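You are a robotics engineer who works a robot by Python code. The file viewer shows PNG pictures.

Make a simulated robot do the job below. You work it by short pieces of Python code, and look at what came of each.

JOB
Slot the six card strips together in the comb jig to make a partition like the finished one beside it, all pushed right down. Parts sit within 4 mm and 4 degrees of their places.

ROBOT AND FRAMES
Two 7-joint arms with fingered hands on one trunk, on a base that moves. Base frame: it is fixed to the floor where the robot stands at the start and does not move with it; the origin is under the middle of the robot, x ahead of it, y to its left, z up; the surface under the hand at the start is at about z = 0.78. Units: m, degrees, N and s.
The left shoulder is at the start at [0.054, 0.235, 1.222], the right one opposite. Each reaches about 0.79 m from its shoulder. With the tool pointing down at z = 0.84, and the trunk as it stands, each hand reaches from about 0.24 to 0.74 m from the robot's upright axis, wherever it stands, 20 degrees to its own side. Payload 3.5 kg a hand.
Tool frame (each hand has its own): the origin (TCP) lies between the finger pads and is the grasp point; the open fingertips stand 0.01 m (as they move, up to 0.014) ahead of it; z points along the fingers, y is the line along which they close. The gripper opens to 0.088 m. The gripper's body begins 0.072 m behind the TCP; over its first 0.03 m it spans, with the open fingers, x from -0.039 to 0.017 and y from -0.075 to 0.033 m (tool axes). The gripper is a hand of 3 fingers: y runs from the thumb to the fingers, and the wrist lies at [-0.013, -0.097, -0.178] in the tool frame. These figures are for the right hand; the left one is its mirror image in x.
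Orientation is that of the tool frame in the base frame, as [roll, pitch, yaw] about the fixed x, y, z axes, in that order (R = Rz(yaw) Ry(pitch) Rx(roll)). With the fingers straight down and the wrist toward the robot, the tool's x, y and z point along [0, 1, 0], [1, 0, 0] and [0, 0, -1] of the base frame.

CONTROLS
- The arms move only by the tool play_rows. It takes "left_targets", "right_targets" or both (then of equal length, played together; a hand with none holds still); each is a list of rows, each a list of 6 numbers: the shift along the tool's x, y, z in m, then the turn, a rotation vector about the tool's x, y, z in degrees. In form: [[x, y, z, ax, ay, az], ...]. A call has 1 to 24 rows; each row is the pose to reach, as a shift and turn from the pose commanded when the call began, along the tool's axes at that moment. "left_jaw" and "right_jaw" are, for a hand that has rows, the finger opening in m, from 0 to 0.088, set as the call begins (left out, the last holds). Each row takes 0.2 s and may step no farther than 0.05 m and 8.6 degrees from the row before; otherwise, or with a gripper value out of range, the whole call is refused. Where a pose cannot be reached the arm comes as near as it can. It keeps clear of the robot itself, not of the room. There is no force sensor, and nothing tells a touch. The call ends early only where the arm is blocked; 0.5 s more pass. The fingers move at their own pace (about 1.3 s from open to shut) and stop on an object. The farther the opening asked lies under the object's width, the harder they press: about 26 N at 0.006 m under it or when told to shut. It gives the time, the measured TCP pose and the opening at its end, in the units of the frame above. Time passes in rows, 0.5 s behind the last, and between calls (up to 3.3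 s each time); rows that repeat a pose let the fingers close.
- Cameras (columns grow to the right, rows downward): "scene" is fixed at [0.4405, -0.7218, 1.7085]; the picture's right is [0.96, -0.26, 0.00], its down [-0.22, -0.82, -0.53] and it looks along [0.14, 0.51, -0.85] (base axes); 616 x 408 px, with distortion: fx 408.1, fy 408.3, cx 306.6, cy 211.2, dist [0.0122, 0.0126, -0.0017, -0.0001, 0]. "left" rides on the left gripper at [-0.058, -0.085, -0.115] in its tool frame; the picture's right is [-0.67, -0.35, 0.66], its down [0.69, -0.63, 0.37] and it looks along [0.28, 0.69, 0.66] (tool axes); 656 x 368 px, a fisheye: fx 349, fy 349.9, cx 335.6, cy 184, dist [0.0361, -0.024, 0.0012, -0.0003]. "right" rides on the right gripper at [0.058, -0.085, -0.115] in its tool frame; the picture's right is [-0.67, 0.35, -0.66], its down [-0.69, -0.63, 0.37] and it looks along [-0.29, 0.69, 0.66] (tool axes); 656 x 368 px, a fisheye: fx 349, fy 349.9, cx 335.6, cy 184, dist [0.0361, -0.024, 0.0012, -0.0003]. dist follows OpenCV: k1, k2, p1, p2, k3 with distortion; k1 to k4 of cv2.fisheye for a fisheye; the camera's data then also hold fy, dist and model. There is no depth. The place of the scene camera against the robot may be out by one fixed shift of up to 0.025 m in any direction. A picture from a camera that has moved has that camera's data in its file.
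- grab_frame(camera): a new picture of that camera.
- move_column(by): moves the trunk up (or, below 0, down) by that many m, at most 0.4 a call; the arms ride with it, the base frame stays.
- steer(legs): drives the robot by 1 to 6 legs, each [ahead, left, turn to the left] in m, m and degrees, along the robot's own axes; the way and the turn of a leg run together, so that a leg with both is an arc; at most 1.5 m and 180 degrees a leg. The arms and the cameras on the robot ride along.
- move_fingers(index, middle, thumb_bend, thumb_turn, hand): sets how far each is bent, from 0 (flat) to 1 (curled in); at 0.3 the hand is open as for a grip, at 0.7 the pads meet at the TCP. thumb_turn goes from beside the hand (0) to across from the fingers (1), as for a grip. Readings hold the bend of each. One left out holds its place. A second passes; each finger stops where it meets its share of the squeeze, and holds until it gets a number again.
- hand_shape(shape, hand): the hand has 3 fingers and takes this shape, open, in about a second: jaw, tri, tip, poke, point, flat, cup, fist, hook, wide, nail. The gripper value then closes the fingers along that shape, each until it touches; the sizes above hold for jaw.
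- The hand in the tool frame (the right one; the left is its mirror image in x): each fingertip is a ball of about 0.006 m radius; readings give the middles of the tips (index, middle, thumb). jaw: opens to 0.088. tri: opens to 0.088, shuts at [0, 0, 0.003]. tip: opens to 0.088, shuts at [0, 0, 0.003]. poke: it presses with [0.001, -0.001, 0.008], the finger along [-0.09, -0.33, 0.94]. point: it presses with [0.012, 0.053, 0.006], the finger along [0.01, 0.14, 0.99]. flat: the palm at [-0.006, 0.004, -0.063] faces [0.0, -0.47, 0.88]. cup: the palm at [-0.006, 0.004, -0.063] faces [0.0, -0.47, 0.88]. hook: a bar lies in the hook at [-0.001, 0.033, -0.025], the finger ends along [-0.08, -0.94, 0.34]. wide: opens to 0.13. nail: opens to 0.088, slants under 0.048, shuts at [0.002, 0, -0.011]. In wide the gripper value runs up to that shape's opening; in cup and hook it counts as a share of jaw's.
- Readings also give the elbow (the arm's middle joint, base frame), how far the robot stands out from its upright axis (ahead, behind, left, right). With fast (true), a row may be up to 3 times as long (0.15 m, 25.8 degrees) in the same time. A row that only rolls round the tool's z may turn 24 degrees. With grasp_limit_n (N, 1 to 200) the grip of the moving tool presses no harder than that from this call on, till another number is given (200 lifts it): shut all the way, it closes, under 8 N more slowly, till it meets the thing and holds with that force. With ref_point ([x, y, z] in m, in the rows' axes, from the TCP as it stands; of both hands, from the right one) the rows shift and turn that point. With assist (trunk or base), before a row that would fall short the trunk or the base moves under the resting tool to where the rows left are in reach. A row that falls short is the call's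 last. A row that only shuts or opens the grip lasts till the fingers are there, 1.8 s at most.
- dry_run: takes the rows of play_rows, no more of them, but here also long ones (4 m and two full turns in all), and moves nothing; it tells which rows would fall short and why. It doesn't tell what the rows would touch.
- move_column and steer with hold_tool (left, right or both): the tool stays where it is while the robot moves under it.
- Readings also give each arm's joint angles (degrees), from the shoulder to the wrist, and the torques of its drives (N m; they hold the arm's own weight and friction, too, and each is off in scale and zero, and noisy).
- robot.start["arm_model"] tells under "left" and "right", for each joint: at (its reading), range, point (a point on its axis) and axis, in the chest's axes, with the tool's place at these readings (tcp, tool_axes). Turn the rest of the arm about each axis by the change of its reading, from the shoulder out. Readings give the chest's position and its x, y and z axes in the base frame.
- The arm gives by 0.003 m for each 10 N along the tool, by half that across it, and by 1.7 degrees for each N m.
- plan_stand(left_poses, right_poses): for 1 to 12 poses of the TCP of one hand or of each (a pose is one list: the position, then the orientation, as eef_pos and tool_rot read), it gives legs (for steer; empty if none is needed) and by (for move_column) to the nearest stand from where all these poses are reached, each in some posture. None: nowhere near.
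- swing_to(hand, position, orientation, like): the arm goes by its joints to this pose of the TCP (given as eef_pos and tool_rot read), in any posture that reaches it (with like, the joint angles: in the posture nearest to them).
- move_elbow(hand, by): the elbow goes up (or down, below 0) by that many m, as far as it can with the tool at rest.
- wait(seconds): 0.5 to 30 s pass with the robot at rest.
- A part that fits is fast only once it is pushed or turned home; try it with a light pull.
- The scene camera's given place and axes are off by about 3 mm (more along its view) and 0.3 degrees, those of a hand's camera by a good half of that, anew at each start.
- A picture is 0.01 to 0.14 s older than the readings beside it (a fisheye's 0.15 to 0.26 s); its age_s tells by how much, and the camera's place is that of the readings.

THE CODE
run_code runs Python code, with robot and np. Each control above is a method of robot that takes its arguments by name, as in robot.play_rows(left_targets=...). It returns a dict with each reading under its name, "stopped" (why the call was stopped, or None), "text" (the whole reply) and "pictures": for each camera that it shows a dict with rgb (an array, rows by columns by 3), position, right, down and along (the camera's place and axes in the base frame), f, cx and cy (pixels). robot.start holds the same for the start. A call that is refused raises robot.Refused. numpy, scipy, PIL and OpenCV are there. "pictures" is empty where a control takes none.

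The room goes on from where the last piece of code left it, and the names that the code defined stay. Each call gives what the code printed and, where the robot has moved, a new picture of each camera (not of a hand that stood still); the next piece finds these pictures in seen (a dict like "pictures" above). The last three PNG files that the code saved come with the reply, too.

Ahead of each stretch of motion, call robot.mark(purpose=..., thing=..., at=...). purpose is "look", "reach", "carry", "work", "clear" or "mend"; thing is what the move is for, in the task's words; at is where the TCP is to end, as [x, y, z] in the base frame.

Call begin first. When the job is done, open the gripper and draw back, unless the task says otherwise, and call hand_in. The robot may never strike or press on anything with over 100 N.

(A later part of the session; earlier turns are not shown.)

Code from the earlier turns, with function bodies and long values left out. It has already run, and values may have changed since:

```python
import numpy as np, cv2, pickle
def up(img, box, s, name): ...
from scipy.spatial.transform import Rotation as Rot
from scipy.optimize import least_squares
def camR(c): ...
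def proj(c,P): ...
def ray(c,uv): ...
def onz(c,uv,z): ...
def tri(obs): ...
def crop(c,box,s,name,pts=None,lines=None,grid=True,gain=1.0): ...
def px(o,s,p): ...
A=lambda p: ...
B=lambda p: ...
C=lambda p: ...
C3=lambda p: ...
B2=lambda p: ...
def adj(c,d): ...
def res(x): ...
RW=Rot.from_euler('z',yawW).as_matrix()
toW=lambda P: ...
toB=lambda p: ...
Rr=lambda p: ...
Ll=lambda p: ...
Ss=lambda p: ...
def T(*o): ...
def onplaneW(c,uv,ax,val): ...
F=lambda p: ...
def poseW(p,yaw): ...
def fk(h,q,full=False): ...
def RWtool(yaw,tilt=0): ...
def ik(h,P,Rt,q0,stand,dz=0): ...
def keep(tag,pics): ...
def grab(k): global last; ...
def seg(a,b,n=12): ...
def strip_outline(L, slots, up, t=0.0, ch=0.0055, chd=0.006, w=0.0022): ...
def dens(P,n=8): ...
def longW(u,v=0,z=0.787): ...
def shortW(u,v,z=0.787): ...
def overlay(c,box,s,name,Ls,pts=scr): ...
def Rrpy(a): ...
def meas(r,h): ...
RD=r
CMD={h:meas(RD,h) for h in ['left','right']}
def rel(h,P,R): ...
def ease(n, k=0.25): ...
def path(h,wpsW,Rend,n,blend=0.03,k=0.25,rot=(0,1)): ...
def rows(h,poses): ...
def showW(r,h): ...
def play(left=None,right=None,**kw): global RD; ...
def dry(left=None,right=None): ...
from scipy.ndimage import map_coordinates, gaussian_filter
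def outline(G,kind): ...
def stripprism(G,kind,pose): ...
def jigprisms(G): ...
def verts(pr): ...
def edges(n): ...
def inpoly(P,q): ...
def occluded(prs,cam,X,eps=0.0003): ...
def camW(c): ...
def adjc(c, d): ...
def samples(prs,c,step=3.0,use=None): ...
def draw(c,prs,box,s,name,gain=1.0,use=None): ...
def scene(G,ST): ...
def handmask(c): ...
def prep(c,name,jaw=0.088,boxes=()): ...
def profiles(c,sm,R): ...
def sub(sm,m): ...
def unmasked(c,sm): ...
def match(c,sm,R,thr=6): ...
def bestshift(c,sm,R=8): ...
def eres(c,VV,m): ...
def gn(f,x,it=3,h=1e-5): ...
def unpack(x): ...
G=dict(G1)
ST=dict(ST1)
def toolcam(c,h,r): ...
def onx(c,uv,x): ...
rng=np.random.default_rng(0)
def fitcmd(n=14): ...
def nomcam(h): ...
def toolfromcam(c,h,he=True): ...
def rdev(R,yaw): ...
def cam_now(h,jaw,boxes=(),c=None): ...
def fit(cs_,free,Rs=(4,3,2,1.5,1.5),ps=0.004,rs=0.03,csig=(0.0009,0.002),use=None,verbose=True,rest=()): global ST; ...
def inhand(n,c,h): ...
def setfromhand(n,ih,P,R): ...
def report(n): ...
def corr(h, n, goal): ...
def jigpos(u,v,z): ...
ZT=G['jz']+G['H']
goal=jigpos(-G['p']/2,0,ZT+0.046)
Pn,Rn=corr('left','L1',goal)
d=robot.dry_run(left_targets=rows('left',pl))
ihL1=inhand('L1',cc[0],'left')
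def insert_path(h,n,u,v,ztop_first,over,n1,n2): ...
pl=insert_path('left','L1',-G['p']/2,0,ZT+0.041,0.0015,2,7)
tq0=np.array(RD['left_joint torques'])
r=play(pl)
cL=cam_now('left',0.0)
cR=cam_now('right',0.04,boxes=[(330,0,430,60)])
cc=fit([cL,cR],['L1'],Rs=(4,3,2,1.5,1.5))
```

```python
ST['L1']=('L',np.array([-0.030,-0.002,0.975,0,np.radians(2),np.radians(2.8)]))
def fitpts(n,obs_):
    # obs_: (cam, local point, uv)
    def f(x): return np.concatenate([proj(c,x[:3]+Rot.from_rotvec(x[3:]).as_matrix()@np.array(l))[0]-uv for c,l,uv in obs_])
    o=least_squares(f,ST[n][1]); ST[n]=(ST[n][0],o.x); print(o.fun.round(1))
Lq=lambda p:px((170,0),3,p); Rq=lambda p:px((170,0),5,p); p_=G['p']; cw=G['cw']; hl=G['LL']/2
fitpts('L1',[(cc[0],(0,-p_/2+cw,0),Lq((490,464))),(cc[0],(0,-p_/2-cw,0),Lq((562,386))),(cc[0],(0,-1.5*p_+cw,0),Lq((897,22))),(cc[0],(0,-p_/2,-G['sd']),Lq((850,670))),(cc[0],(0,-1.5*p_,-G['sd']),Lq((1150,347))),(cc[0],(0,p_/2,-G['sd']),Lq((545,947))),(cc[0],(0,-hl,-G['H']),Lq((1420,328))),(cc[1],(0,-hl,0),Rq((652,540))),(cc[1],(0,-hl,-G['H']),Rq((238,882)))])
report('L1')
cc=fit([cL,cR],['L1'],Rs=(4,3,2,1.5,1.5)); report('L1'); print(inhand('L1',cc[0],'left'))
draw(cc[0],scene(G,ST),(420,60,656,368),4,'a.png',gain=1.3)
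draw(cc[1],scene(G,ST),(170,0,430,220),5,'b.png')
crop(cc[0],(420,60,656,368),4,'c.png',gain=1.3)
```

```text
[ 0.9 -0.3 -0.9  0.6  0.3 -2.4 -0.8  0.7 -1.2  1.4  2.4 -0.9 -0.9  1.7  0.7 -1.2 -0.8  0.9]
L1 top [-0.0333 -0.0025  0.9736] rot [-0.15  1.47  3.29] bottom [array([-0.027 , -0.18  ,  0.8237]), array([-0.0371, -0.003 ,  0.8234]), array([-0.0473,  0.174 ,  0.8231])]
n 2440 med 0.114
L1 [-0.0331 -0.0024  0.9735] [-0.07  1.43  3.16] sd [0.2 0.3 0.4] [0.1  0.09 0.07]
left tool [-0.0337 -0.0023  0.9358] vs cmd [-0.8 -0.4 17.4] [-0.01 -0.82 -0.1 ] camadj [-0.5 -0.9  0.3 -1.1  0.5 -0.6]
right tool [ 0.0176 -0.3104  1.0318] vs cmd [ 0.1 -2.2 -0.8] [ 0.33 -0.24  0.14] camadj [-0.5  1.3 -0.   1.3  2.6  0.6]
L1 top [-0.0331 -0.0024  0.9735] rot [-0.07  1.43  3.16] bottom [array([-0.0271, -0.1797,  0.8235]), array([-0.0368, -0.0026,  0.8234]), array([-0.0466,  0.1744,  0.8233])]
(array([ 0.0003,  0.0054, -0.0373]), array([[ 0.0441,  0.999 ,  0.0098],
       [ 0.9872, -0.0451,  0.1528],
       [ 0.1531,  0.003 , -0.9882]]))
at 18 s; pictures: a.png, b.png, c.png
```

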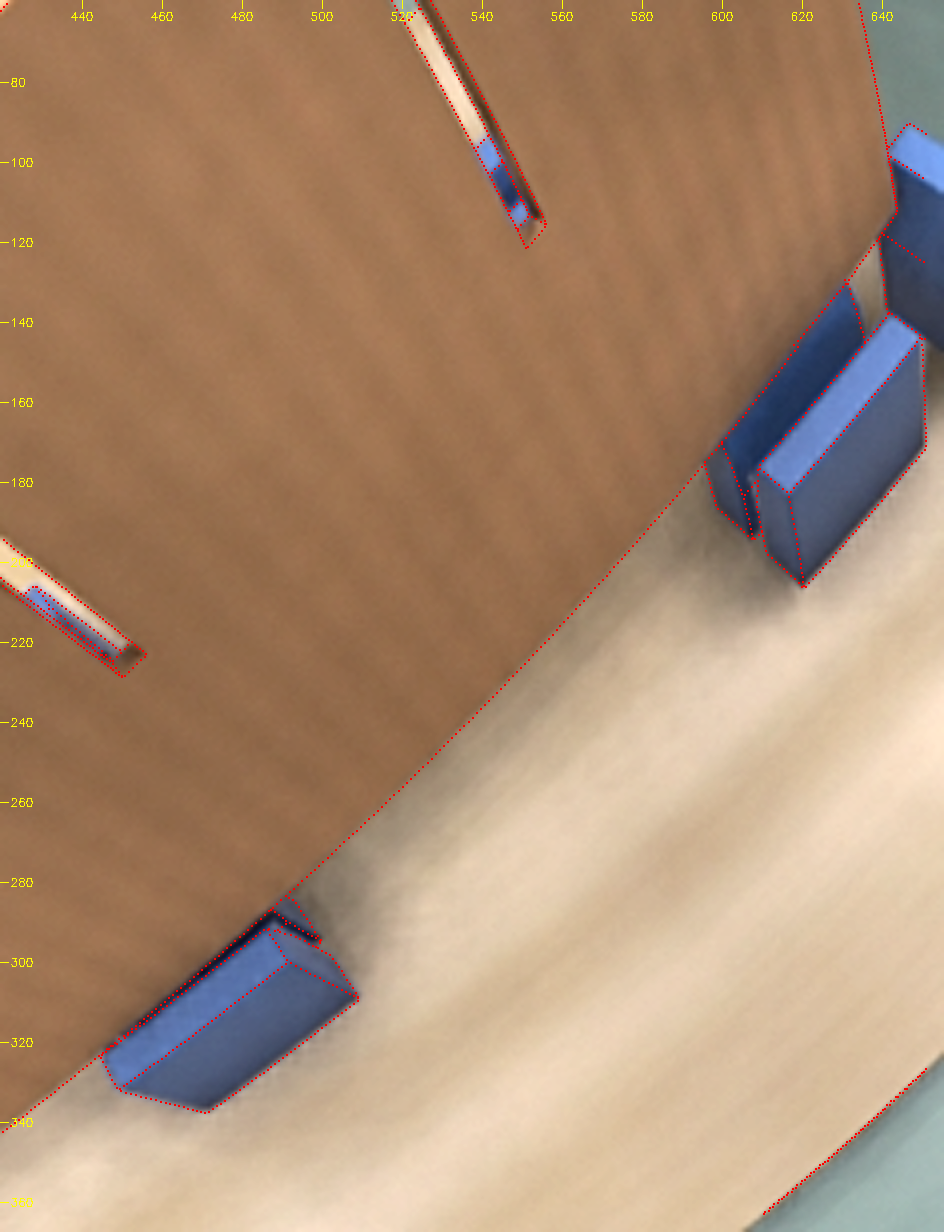

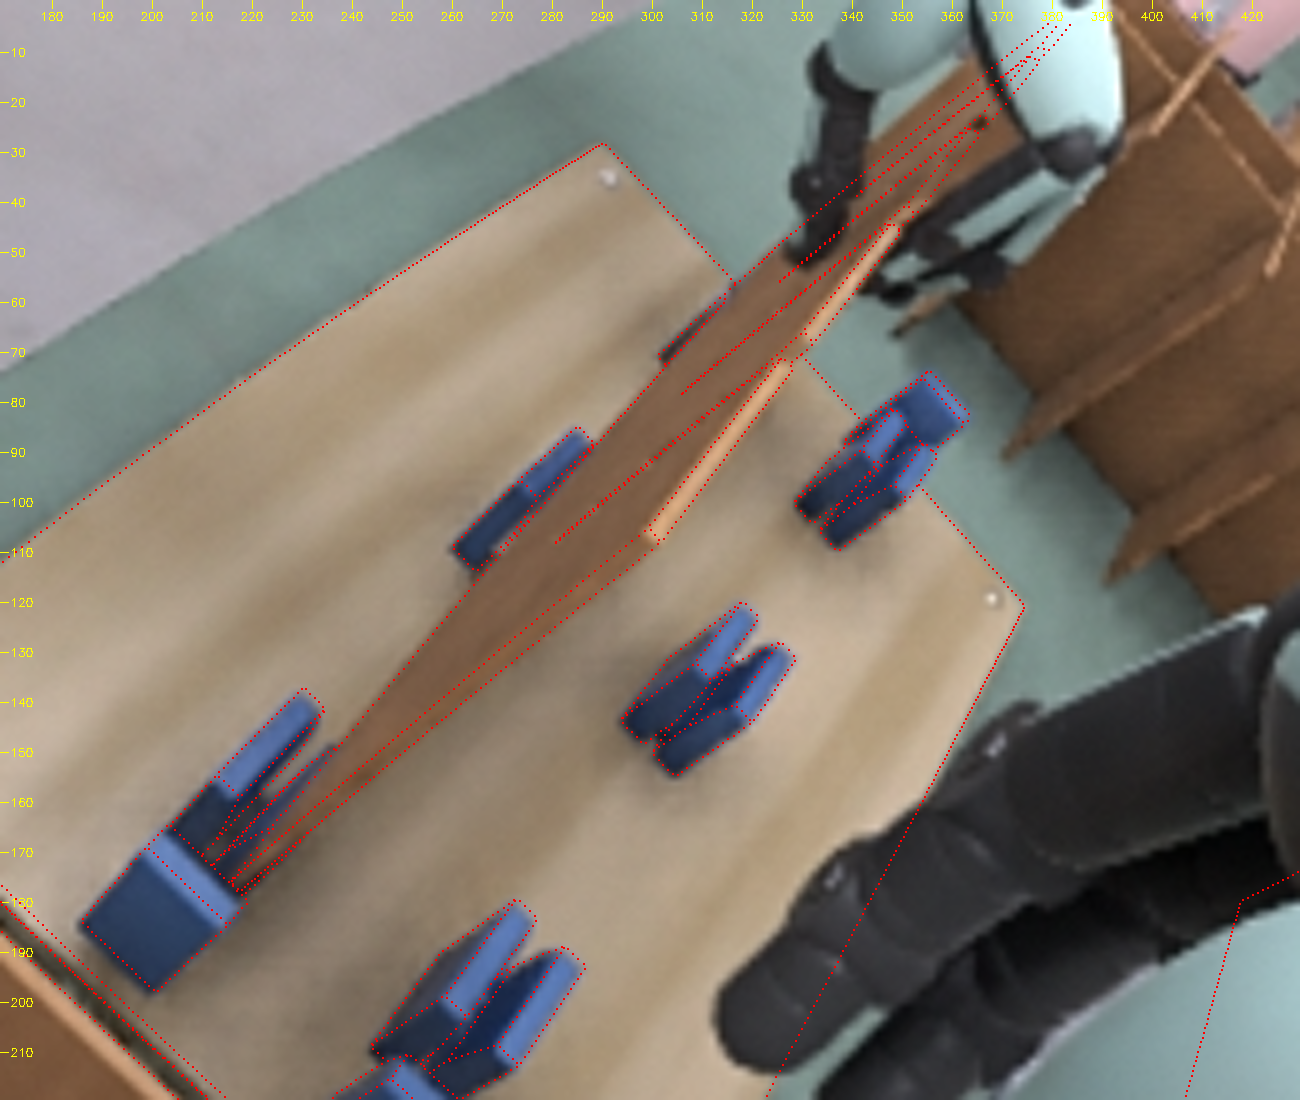

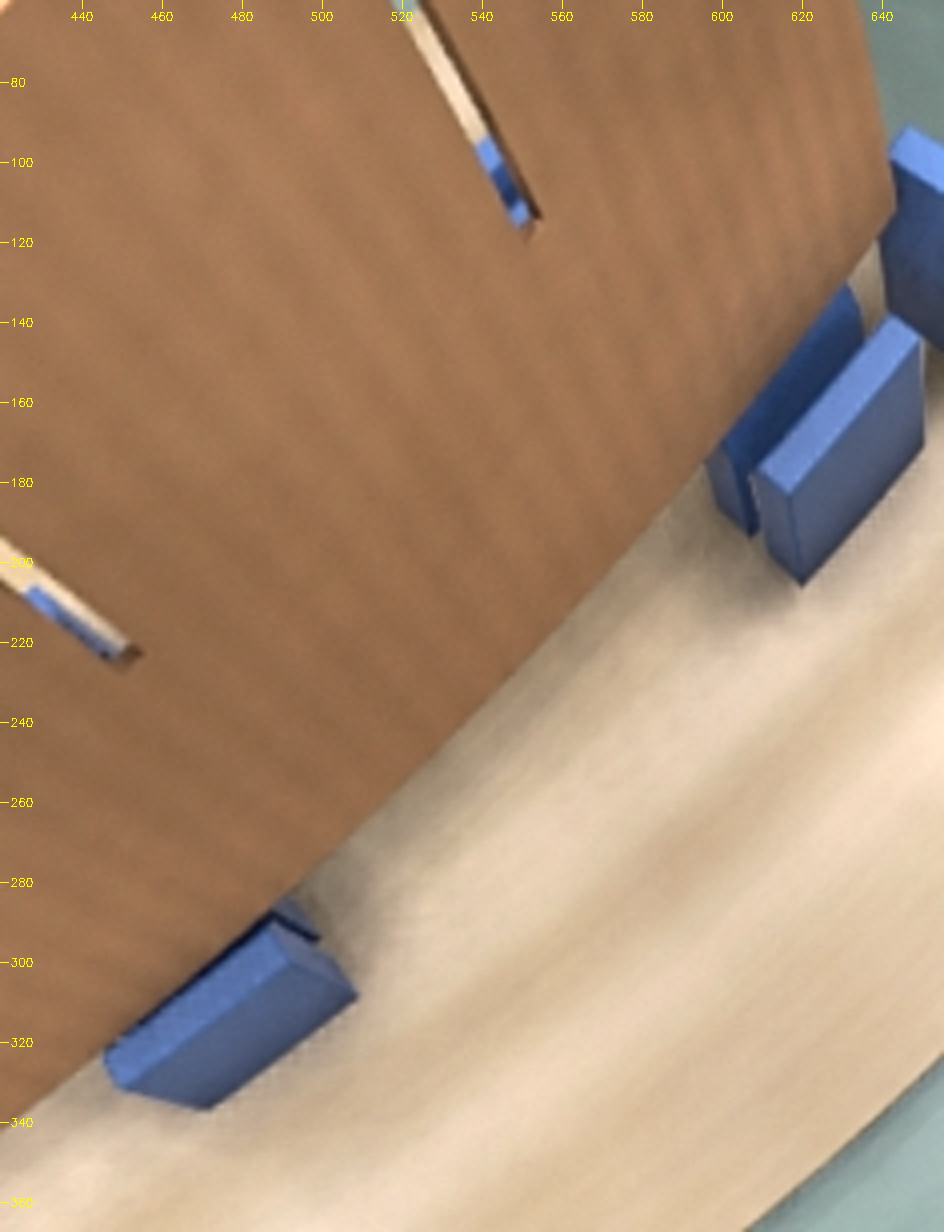

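```python
Pc,Rc=CMD['left']; tg=toW(Pc); tg[2]=0.9425
robot.mark(purpose='mend',thing='first long card strip',at=list(toB(tg)))
r=play(path('left',[tg],Rc,3,k=0.4)); print(r['left_fingertips'],np.array(r['left_joint torques'])-tq0)
cL=cam_now('left',0.0); cR=cam_now('right',0.04,boxes=[(330,0,430,60)])
ST['L1'][1][2]+=0.007
draw(cR,scene(G,ST),(170,0,430,220),5,'a.png')
draw(cL,scene(G,ST),(170,0,656,368),3,'b.png')
```

```text
t 19.2 stopped None chest z 1.2104
left W [-0.0324 -0.0032  0.9421] rpyW [-6.3  -0.5  90.74] err mm [ 0.5 -1.3 -0.4] rot err(W) [0.01 0.25 0.03] w 0.0 q [41.9, 43.6, -54.1, 135.9, 58.6, -124.9, 119.1]
right W [ 0.0182 -0.3084  1.0314] rpyW [  -0.      0.2  -179.86] err mm [ 0.6 -0.2 -1.2] rot err(W) [ 0.   -0.2   0.14] w 0.0386 q [54.7, 63.3, -38.6, 103.9, 132.1, -89.7, -17.9]
[[-0.0047, 0.0038, 0.0051], [0.0086, 0.0035, 0.0043], [-0.0015, -0.0044, 0.0017]] [ 0.41 -1.05  0.11 -0.21  0.06 -0.01 -0.03]
at 19 s; pictures: scene, left, a.png, b.png
```

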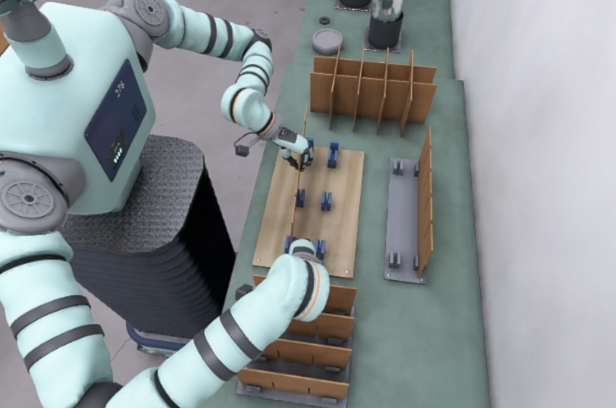

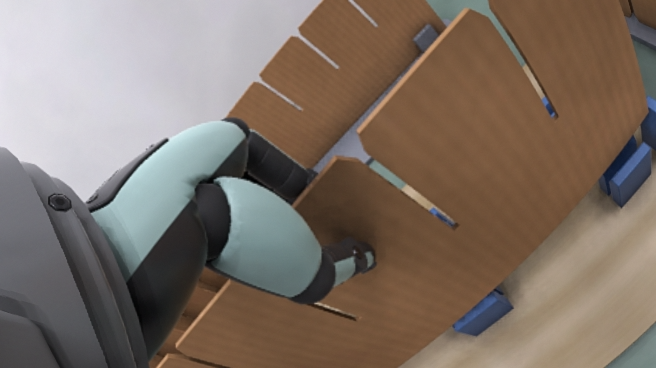

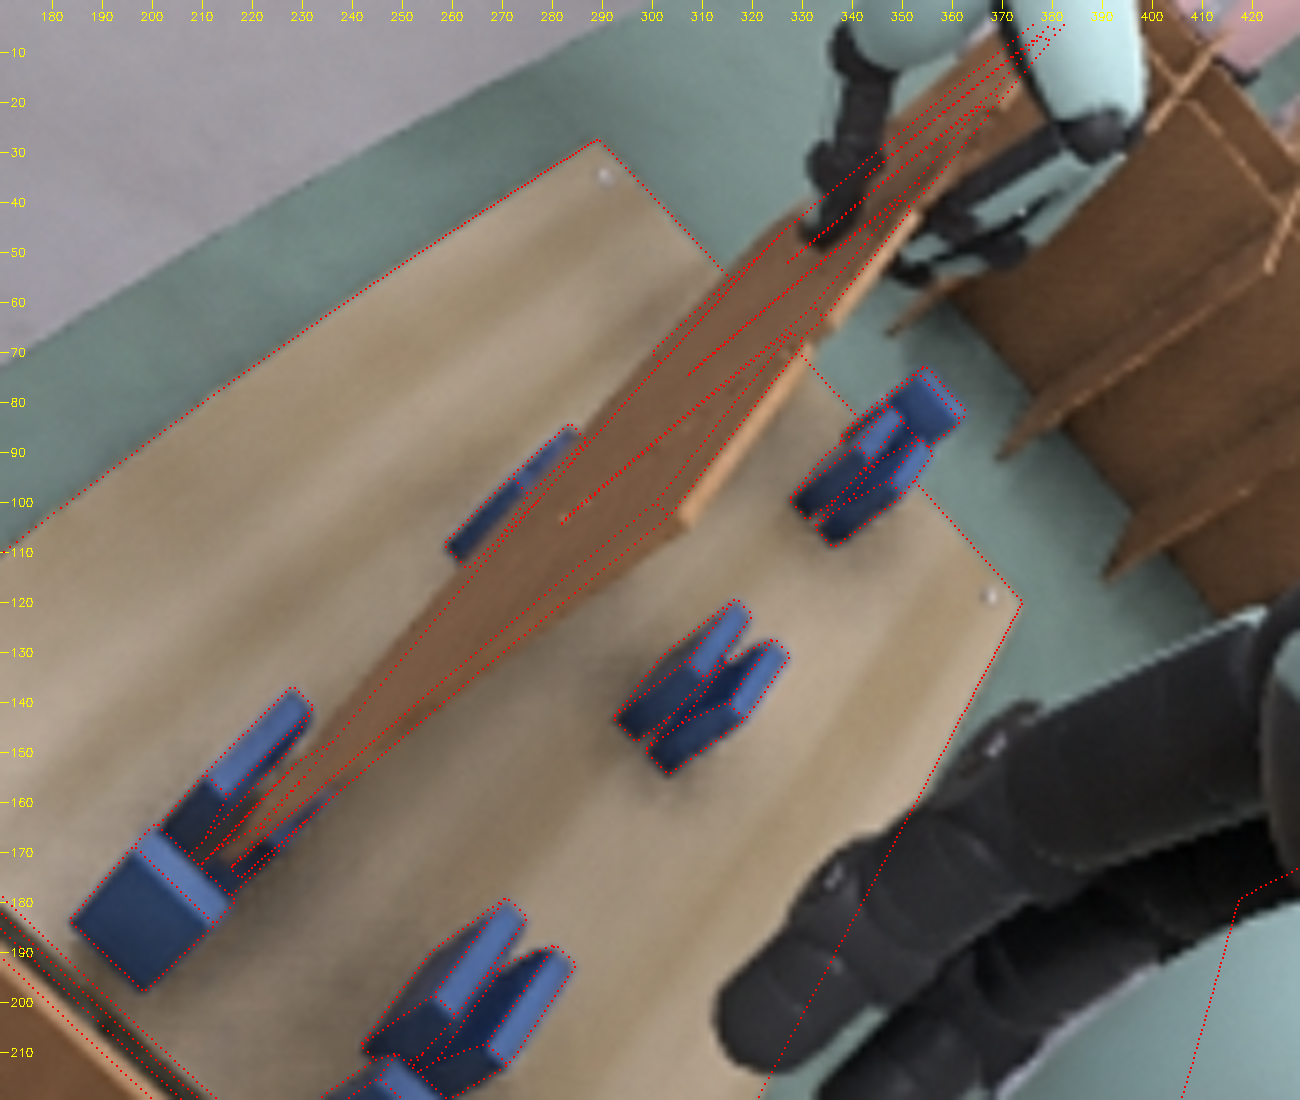

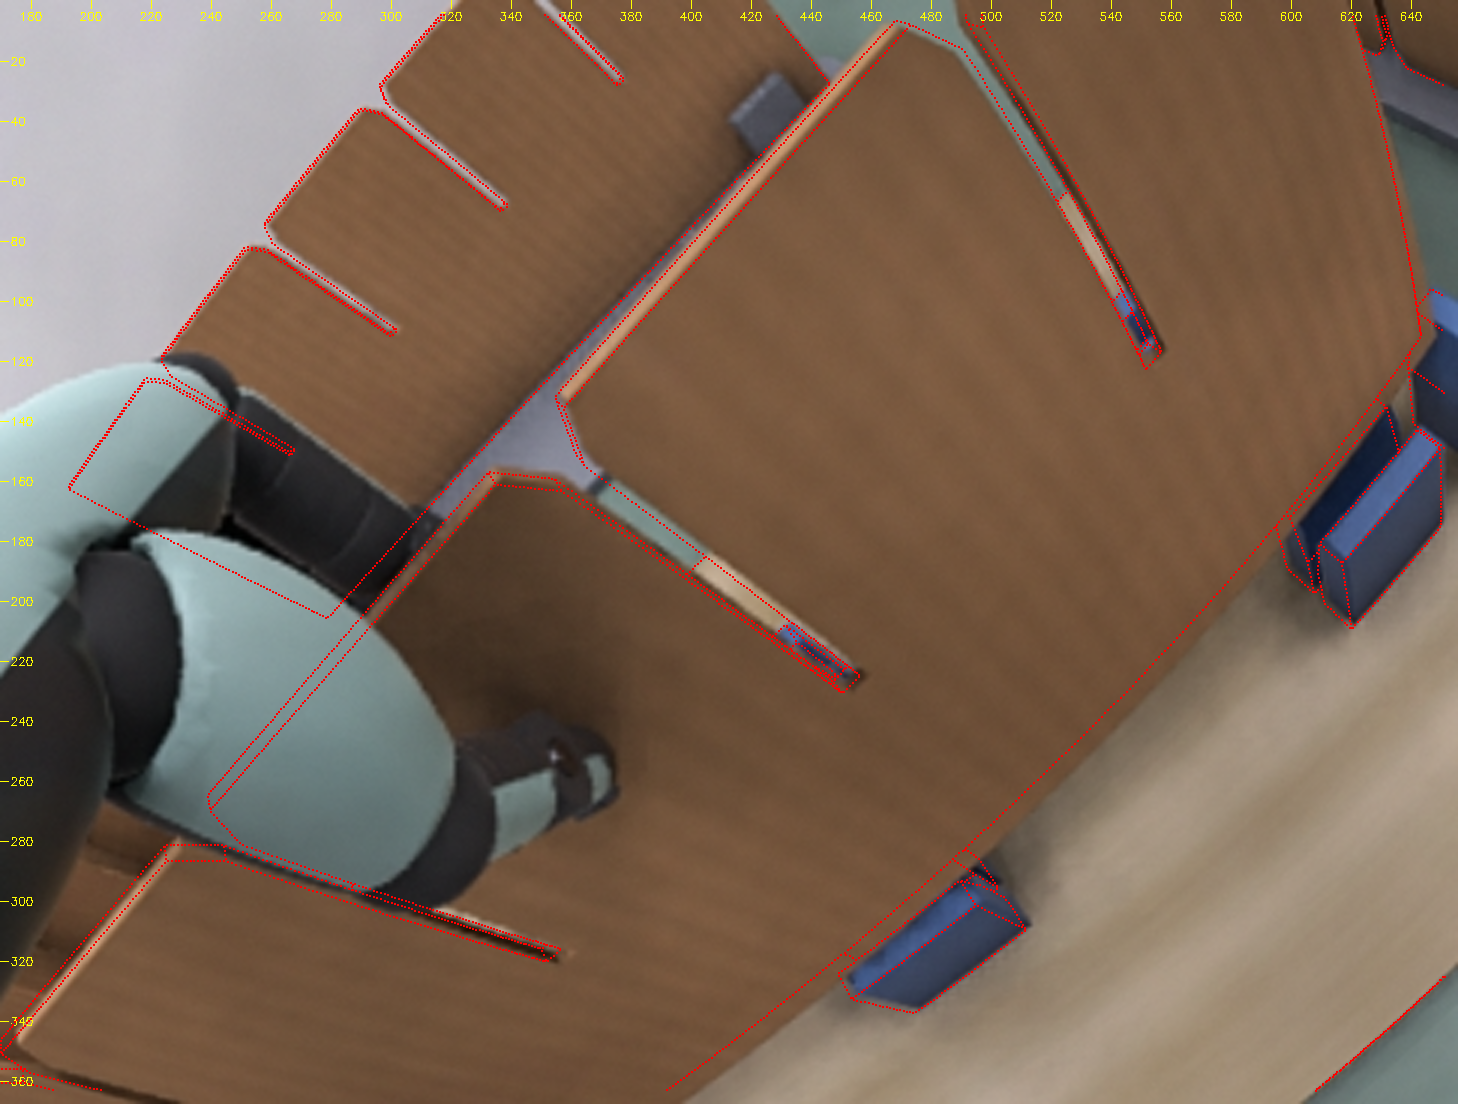

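```python
def search(cs_,n,sp=(0.002,0.002,0.002),sr=(0.01,0.03,0.02),N=500,its=5):
    idx=len(jigprisms(G))+list(ST).index(n); prs=scene(G,ST); k,p0=ST[n]
    VV=np.concatenate([verts(p) for p in prs]); R0=Rot.from_rotvec(p0[3:]).as_matrix(); D=[]
    for c in cs_:
        sm=unmasked(c,samples(prs,c,step=4,use=[idx]))
        if len(sm['uv'])==0: continue
        X=VV[sm['a']]*(1-sm['s'])+VV[sm['b']]*sm['s']; D.append((c,(X-p0[:3])@R0,sm['n']))
    mu=p0.copy(); C_=np.diag(np.r_[sp,sr]**2)
    for it,bl in zip(range(its+2),[2.5,2,1.5,1,0.7,0.5,0.5,0.5,0.5]):
        GR=[[np.gradient(gaussian_filter(ch,bl)) for ch in c['f32']] for c,_,_ in D]
        cand=rng.multivariate_normal(mu,C_,N); Rm=Rot.from_rotvec(cand[:,3:]).as_matrix(); sc=np.zeros(N)
        for (c,Xl,nn),gr in zip(D,GR):
            X=np.einsum('nij,mj->nmi',Rm,Xl)+cand[:,None,:3]; q=proj(c,X.reshape(-1,3)); s=0; nt=np.tile(nn,(N,1))
            for gy,gx in gr: s=s+(map_coordinates(gx,[q[:,1],q[:,0]],order=1)*nt[:,0]+map_coordinates(gy,[q[:,1],q[:,0]],order=1)*nt[:,1])**2
            sc+=np.minimum(np.sqrt(s),25/max(bl,1)).reshape(N,-1).sum(1)
        el=cand[np.argsort(-sc)[:N//15]]; mu=el.mean(0); C_=np.cov(el.T)*1.3+C_*0.05
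    ST[n]=(k,mu)
search([cL,cR],'L1'); report('L1')
cc=fit([cL,cR],['L1'],Rs=(3,2,1.5,1.5)); report('L1'); print(inhand('L1',cc[0],'left'))
draw(cc[1],scene(G,ST),(170,0,430,220),5,'a.png')
draw(cc[0],scene(G,ST),(170,0,656,368),3,'b.png')
```

```text
L1 top [-0.03   -0.0026  0.9782] rot [-0.71  4.18  3.35] bottom [array([-0.0304, -0.1818,  0.8302]), array([-0.0409, -0.0048,  0.8284]), array([-0.0513,  0.1722,  0.8265])]
n 2533 med 0.082
L1 [-0.0305 -0.0011  0.9791] [-0.68  4.08  3.36] sd [0.2 0.3 0.4] [0.09 0.08 0.06]
left tool [-0.0325 -0.0015  0.9437] vs cmd [0.4 0.4 1.2] [ 0.24  0.22 -0.04] camadj [-1.4  0.7 -0.2 -0.1 -0.2  0.3]
right tool [ 0.0199 -0.3062  1.0322] vs cmd [ 2.4  2.  -0.4] [ 0.15 -0.11  0.14] camadj [ 0.1 -0.9  1.5  0.7 -0.2 -0.1]
L1 top [-0.0305 -0.0011  0.9791] rot [-0.68  4.08  3.36] bottom [array([-0.0307, -0.1802,  0.831 ]), array([-0.0411, -0.0032,  0.8293]), array([-0.0516,  0.1738,  0.8275])]
(array([ 0.0008,  0.0059, -0.035 ]), array([[ 0.0456,  0.9986,  0.0258],
       [ 0.9823, -0.0495,  0.1805],
       [ 0.1815,  0.0171, -0.9832]]))
at 19 s; pictures: a.png, b.png
```

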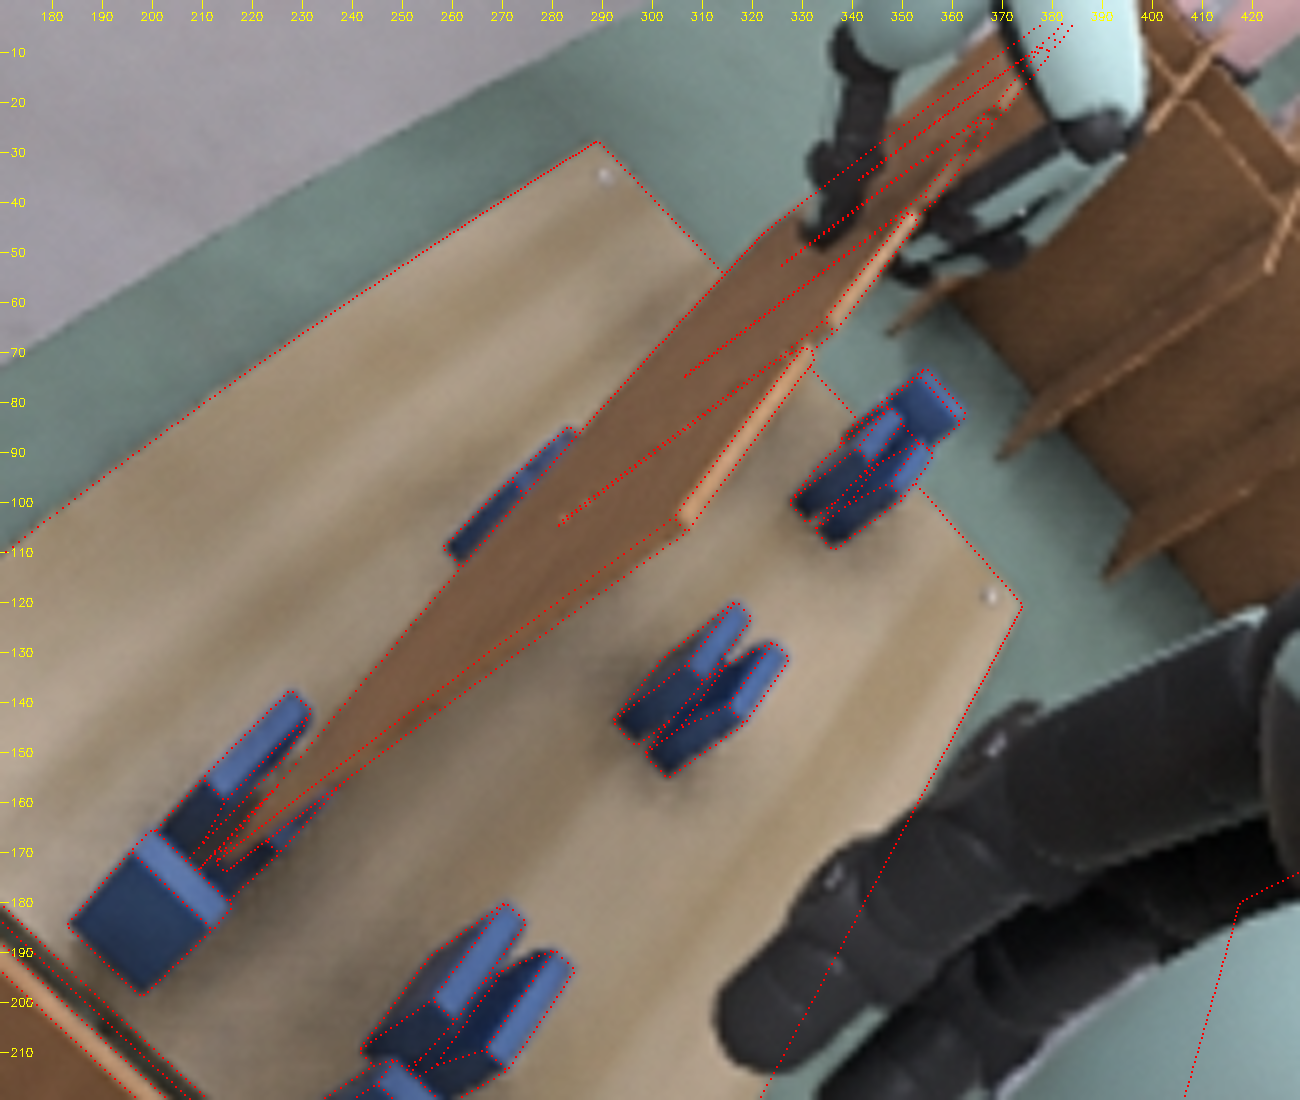

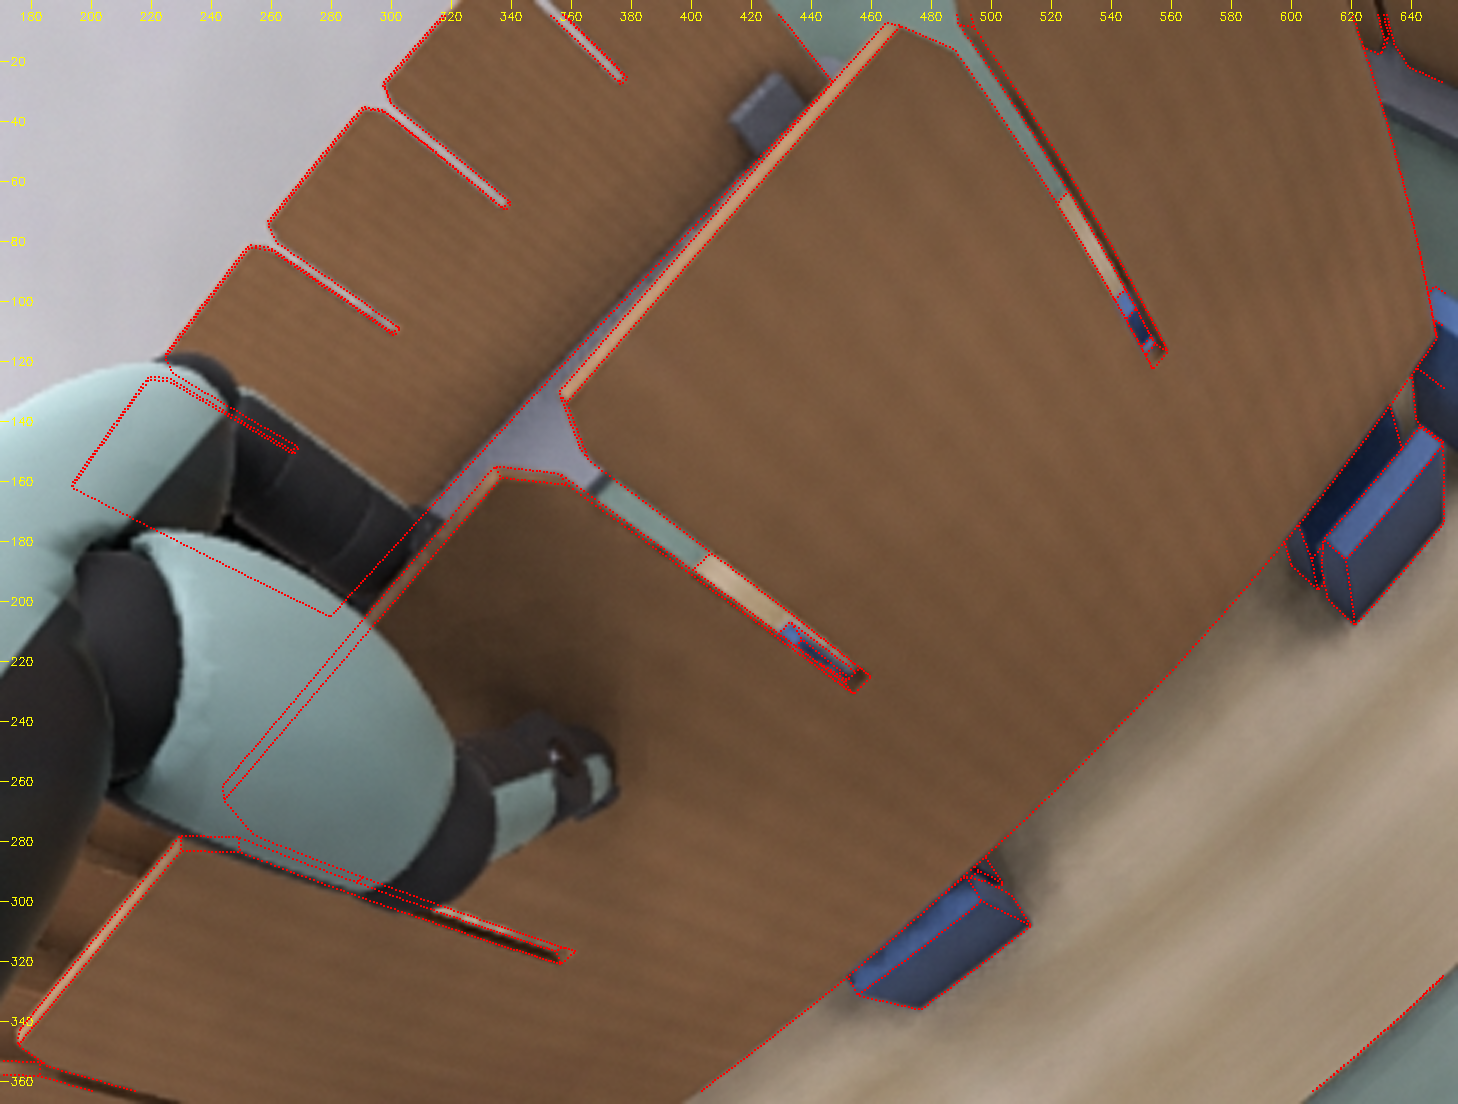

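```python
goal=jigpos(-G['p']/2,0,ZT+0.0415)
Pn,Rn=corr('left','L1',goal); print(Pn)
pl=path('left',[Pn],Rn,4,k=0.4)
d=robot.dry_run(left_targets=rows('left',pl)); print(d['text'])
r=play(pl); print(r['left_fingertips'],np.array(r['left_joint torques'])-tq0)
cL=cam_now('left',0.0); cR=cam_now('right',0.04,boxes=[(330,0,430,55)])
ST['L1']=('L',goal.copy()); search([cL,cR],'L1',sp=(.001,.001,.001),sr=(.005,.012,.008))
cc=fit([cL,cR],['L1'],Rs=(3,2,1.5,1.5)); report('L1'); print('goal',goal); print(inhand('L1',cc[0],'left'))
draw(cc[1],scene(G,ST),(170,20,370,210),6,'a.png')
crop(cc[1],(170,20,370,210),6,'b.png')
```

```text
[-0.0351 -0.0016  0.9431]
every row is in reach
left fingertips at the last pose, as now bent (base frame): [[0.598, -0.135, 0.939], [0.603, -0.122, 0.94], [0.591, -0.128, 0.941]]
t 20.2 stopped None chest z 1.2104
left W [-0.035  -0.0009  0.9424] rpyW [-10.5   -1.1   87.74] err mm [ 0.1  0.7 -0.7] rot err(W) [-0.13  0.12  0.2 ] w 0.0 q [40.8, 45.8, -56.8, 138.2, 50.0, -119.3, 115.4]
right W [ 0.0183 -0.3084  1.0312] rpyW [  -0.      0.2  -179.86] err mm [ 0.7 -0.2 -1.4] rot err(W) [ 0.   -0.2   0.14] w 0.0386 q [54.7, 63.3, -38.6, 103.9, 132.1, -89.7, -17.9]
[[-0.0047, 0.0038, 0.0051], [0.0086, 0.0035, 0.0043], [-0.0015, -0.0044, 0.0017]] [-0.26  0.19  0.    0.63 -0.03 -0.04 -0.01]
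n 2638 med 0.078
L1 [-0.0346 -0.0004  0.979 ] [-0.62  0.25  0.49] sd [0.2 0.3 0.4] [0.09 0.09 0.07]
left tool [-0.0343 -0.0007  0.9436] vs cmd [0.8 0.9 0.5] [-0.22  0.11  0.32] camadj [-0.9  0.3  0.2 -3.  -1.  -1.8]
right tool [ 0.0197 -0.3064  1.032 ] vs cmd [ 2.2  1.9 -0.6] [ 0.14 -0.12  0.14] camadj [-0.2 -1.1  1.2  0.5  0.1 -0.5]
L1 top [-0.0346 -0.0004  0.979 ] rot [-0.62  0.25  0.49] bottom [array([-0.0338, -0.1793,  0.8308]), array([-0.0353, -0.0021,  0.8288]), array([-0.0368,  0.1752,  0.8269])]
goal [-0.0353 -0.0013  0.9797  0.      0.      0.0021]
(array([ 0.0009,  0.0062, -0.0349]), array([[ 0.0459,  0.9985,  0.0285],
       [ 0.9812, -0.0504,  0.1862],
       [ 0.1874,  0.0195, -0.9821]]))
at 20 s; pictures: scene, left, a.png, b.png
```

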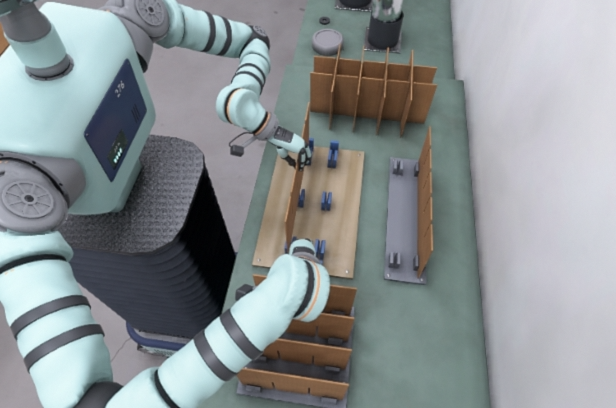

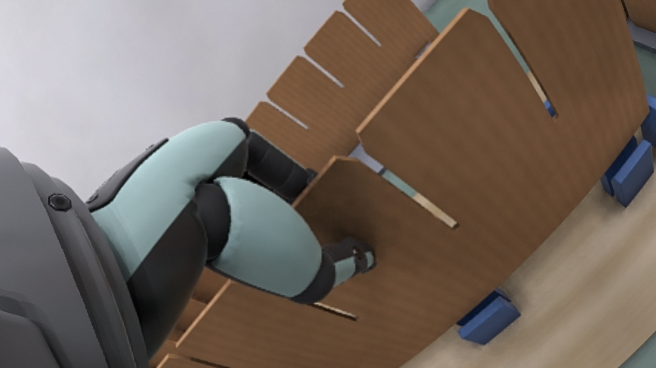

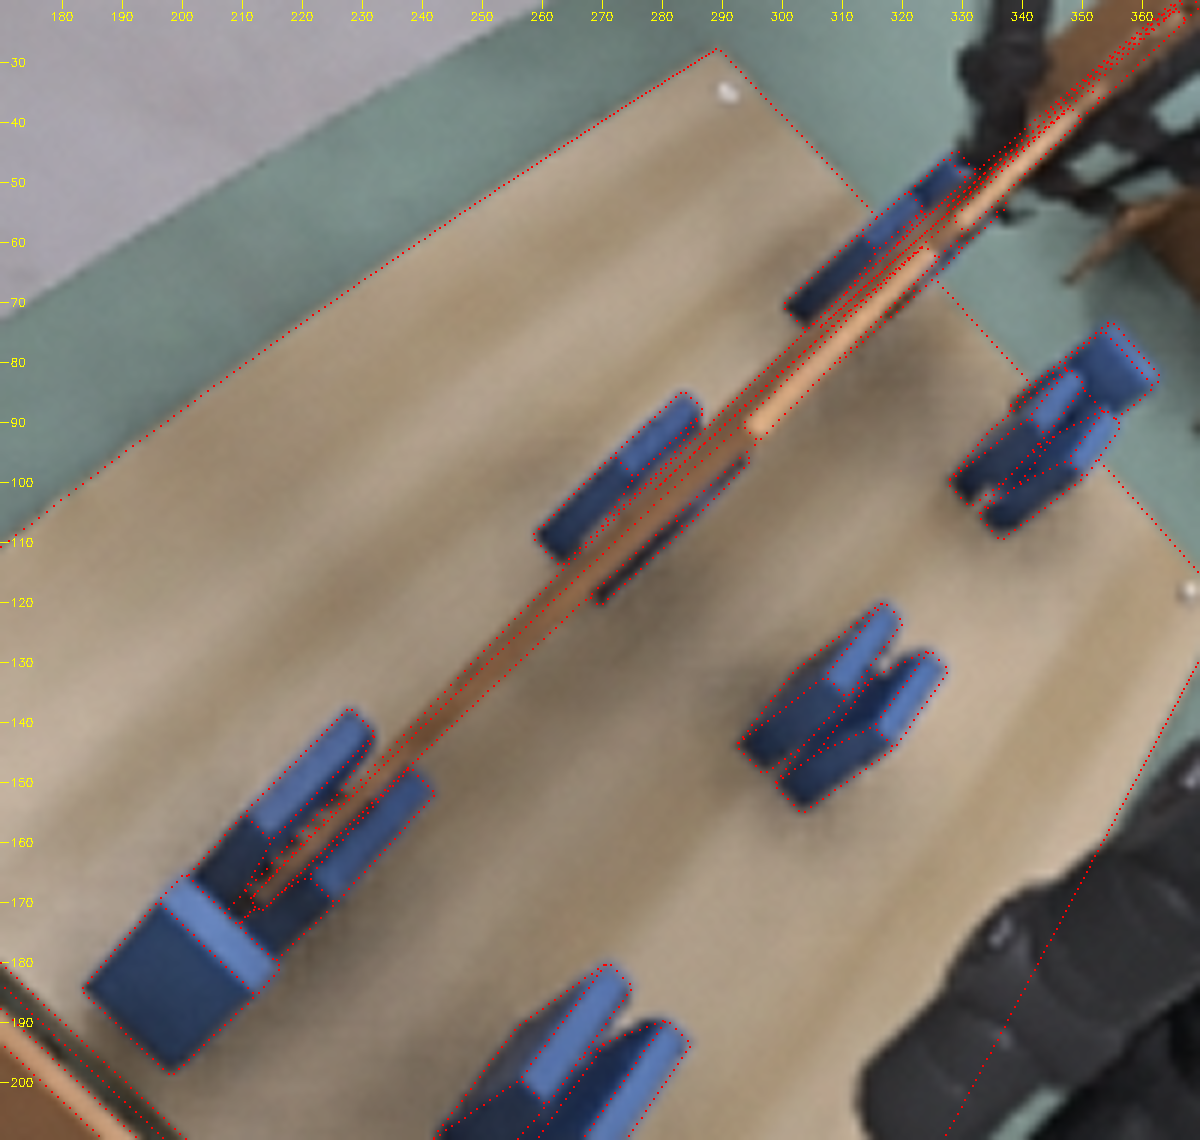

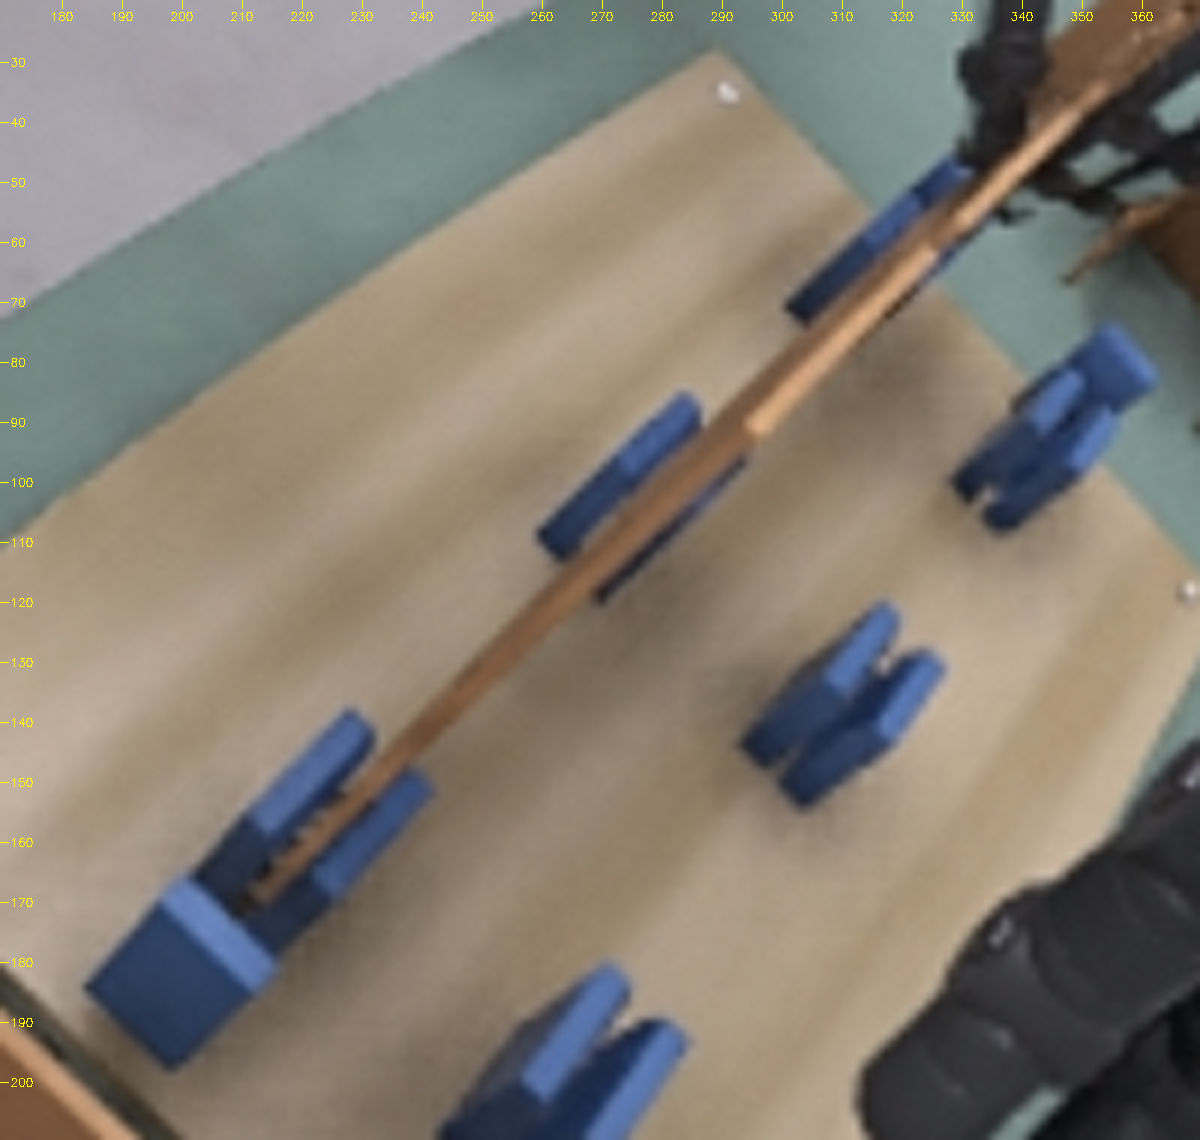

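```python
def dforce(h,r,tq):
    q=r[h+'_joint angles']; P,R,pts,axs=fk(h,q,True); Rc=np.array(r['chest axes']).T
    J=np.array([np.cross(a,P-p) for a,p in zip(axs,pts)]); dt=np.array(r[h+'_joint torques'])-tq
    w=1/np.array([.6,.6,.4,.4,.15,.15,.15]); F=np.linalg.lstsq(J*w[:,None],-dt*w,rcond=None)[0]
    return (RW.T@Rc@F).round(1)
g2=goal.copy(); g2[2]=ZT+0.030; g2[3]=np.radians(-0.2); g2[4]=np.radians(0.25)
Pn,Rn=corr('left','L1',g2); print(Pn)
tq1=np.array(RD['left_joint torques'])
robot.mark(purpose='work',thing='first long card strip into the combs',at=list(toB(Pn)))
r=play(path('left',[Pn],Rn,4,k=0.4,rot=(0,0.4))); print(r['left_fingertips'],dforce('left',r,tq1))
cL=cam_now('left',0.0); cR=cam_now('right',0.04,boxes=[(325,0,430,65)])
ST['L1']=('L',g2.copy()); search([cL,cR],'L1',sp=(.001,.001,.002),sr=(.005,.012,.008))
cc=fit([cL,cR],['L1'],Rs=(3,2,1.5,1.5)); report('L1'); print('goal',g2); print(inhand('L1',cc[0],'left'))
draw(cc[0],scene(G,ST),(170,0,656,368),3,'a.png')
crop(cc[1],(170,20,370,210),6,'b.png')
```

```text
[-0.0358 -0.0023  0.9323]
t 21.3 stopped None chest z 1.2104
left W [-0.035  -0.0022  0.9308] rpyW [-10.5   -1.4   87.24] err mm [ 0.8  0.  -1.5] rot err(W) [-0.25  0.11  0.07] w 0.0 q [40.2, 45.7, -58.3, 137.0, 47.3, -117.1, 114.1]
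right W [ 0.0183 -0.3085  1.031 ] rpyW [  -0.      0.2  -179.86] err mm [ 0.8 -0.3 -1.6] rot err(W) [ 0.   -0.2   0.14] w 0.0386 q [54.7, 63.3, -38.6, 103.9, 132.1, -89.7, -17.9]
[[-0.0047, 0.0038, 0.0051], [0.0086, 0.0035, 0.0043], [-0.0015, -0.0044, 0.0017]] [-0.9 -0.1  1.5]
n 2626 med 0.081
L1 [-0.0356 -0.0011  0.9689] [-0.26  0.04 -0.07] sd [0.2 0.3 0.4] [0.09 0.09 0.07]
left tool [-0.0352 -0.0012  0.9334] vs cmd [0.6 1.  1.1] [-0.04  0.16  0.03] camadj [-0.6 -0.2  0.4  0.3  0.1  0.1]
right tool [ 0.0198 -0.3063  1.0319] vs cmd [ 2.2  1.9 -0.7] [ 0.14 -0.1   0.14] camadj [-0.1 -1.1  1.3  0.7 -0.2 -0.2]
L1 top [-0.0356 -0.0011  0.9689] rot [-0.26  0.04 -0.07] bottom [array([-0.036 , -0.1791,  0.8194]), array([-0.0357, -0.0018,  0.8186]), array([-0.0355,  0.1755,  0.8179])]
goal [-0.0353 -0.0013  0.9682 -0.0035  0.0044  0.0021]
(array([ 0.0011,  0.006 , -0.0349]), array([[ 0.0477,  0.9983,  0.0326],
       [ 0.9819, -0.0529,  0.1816],
       [ 0.1831,  0.0234, -0.9828]]))
at 21 s; pictures: scene, left, a.png, b.png
```

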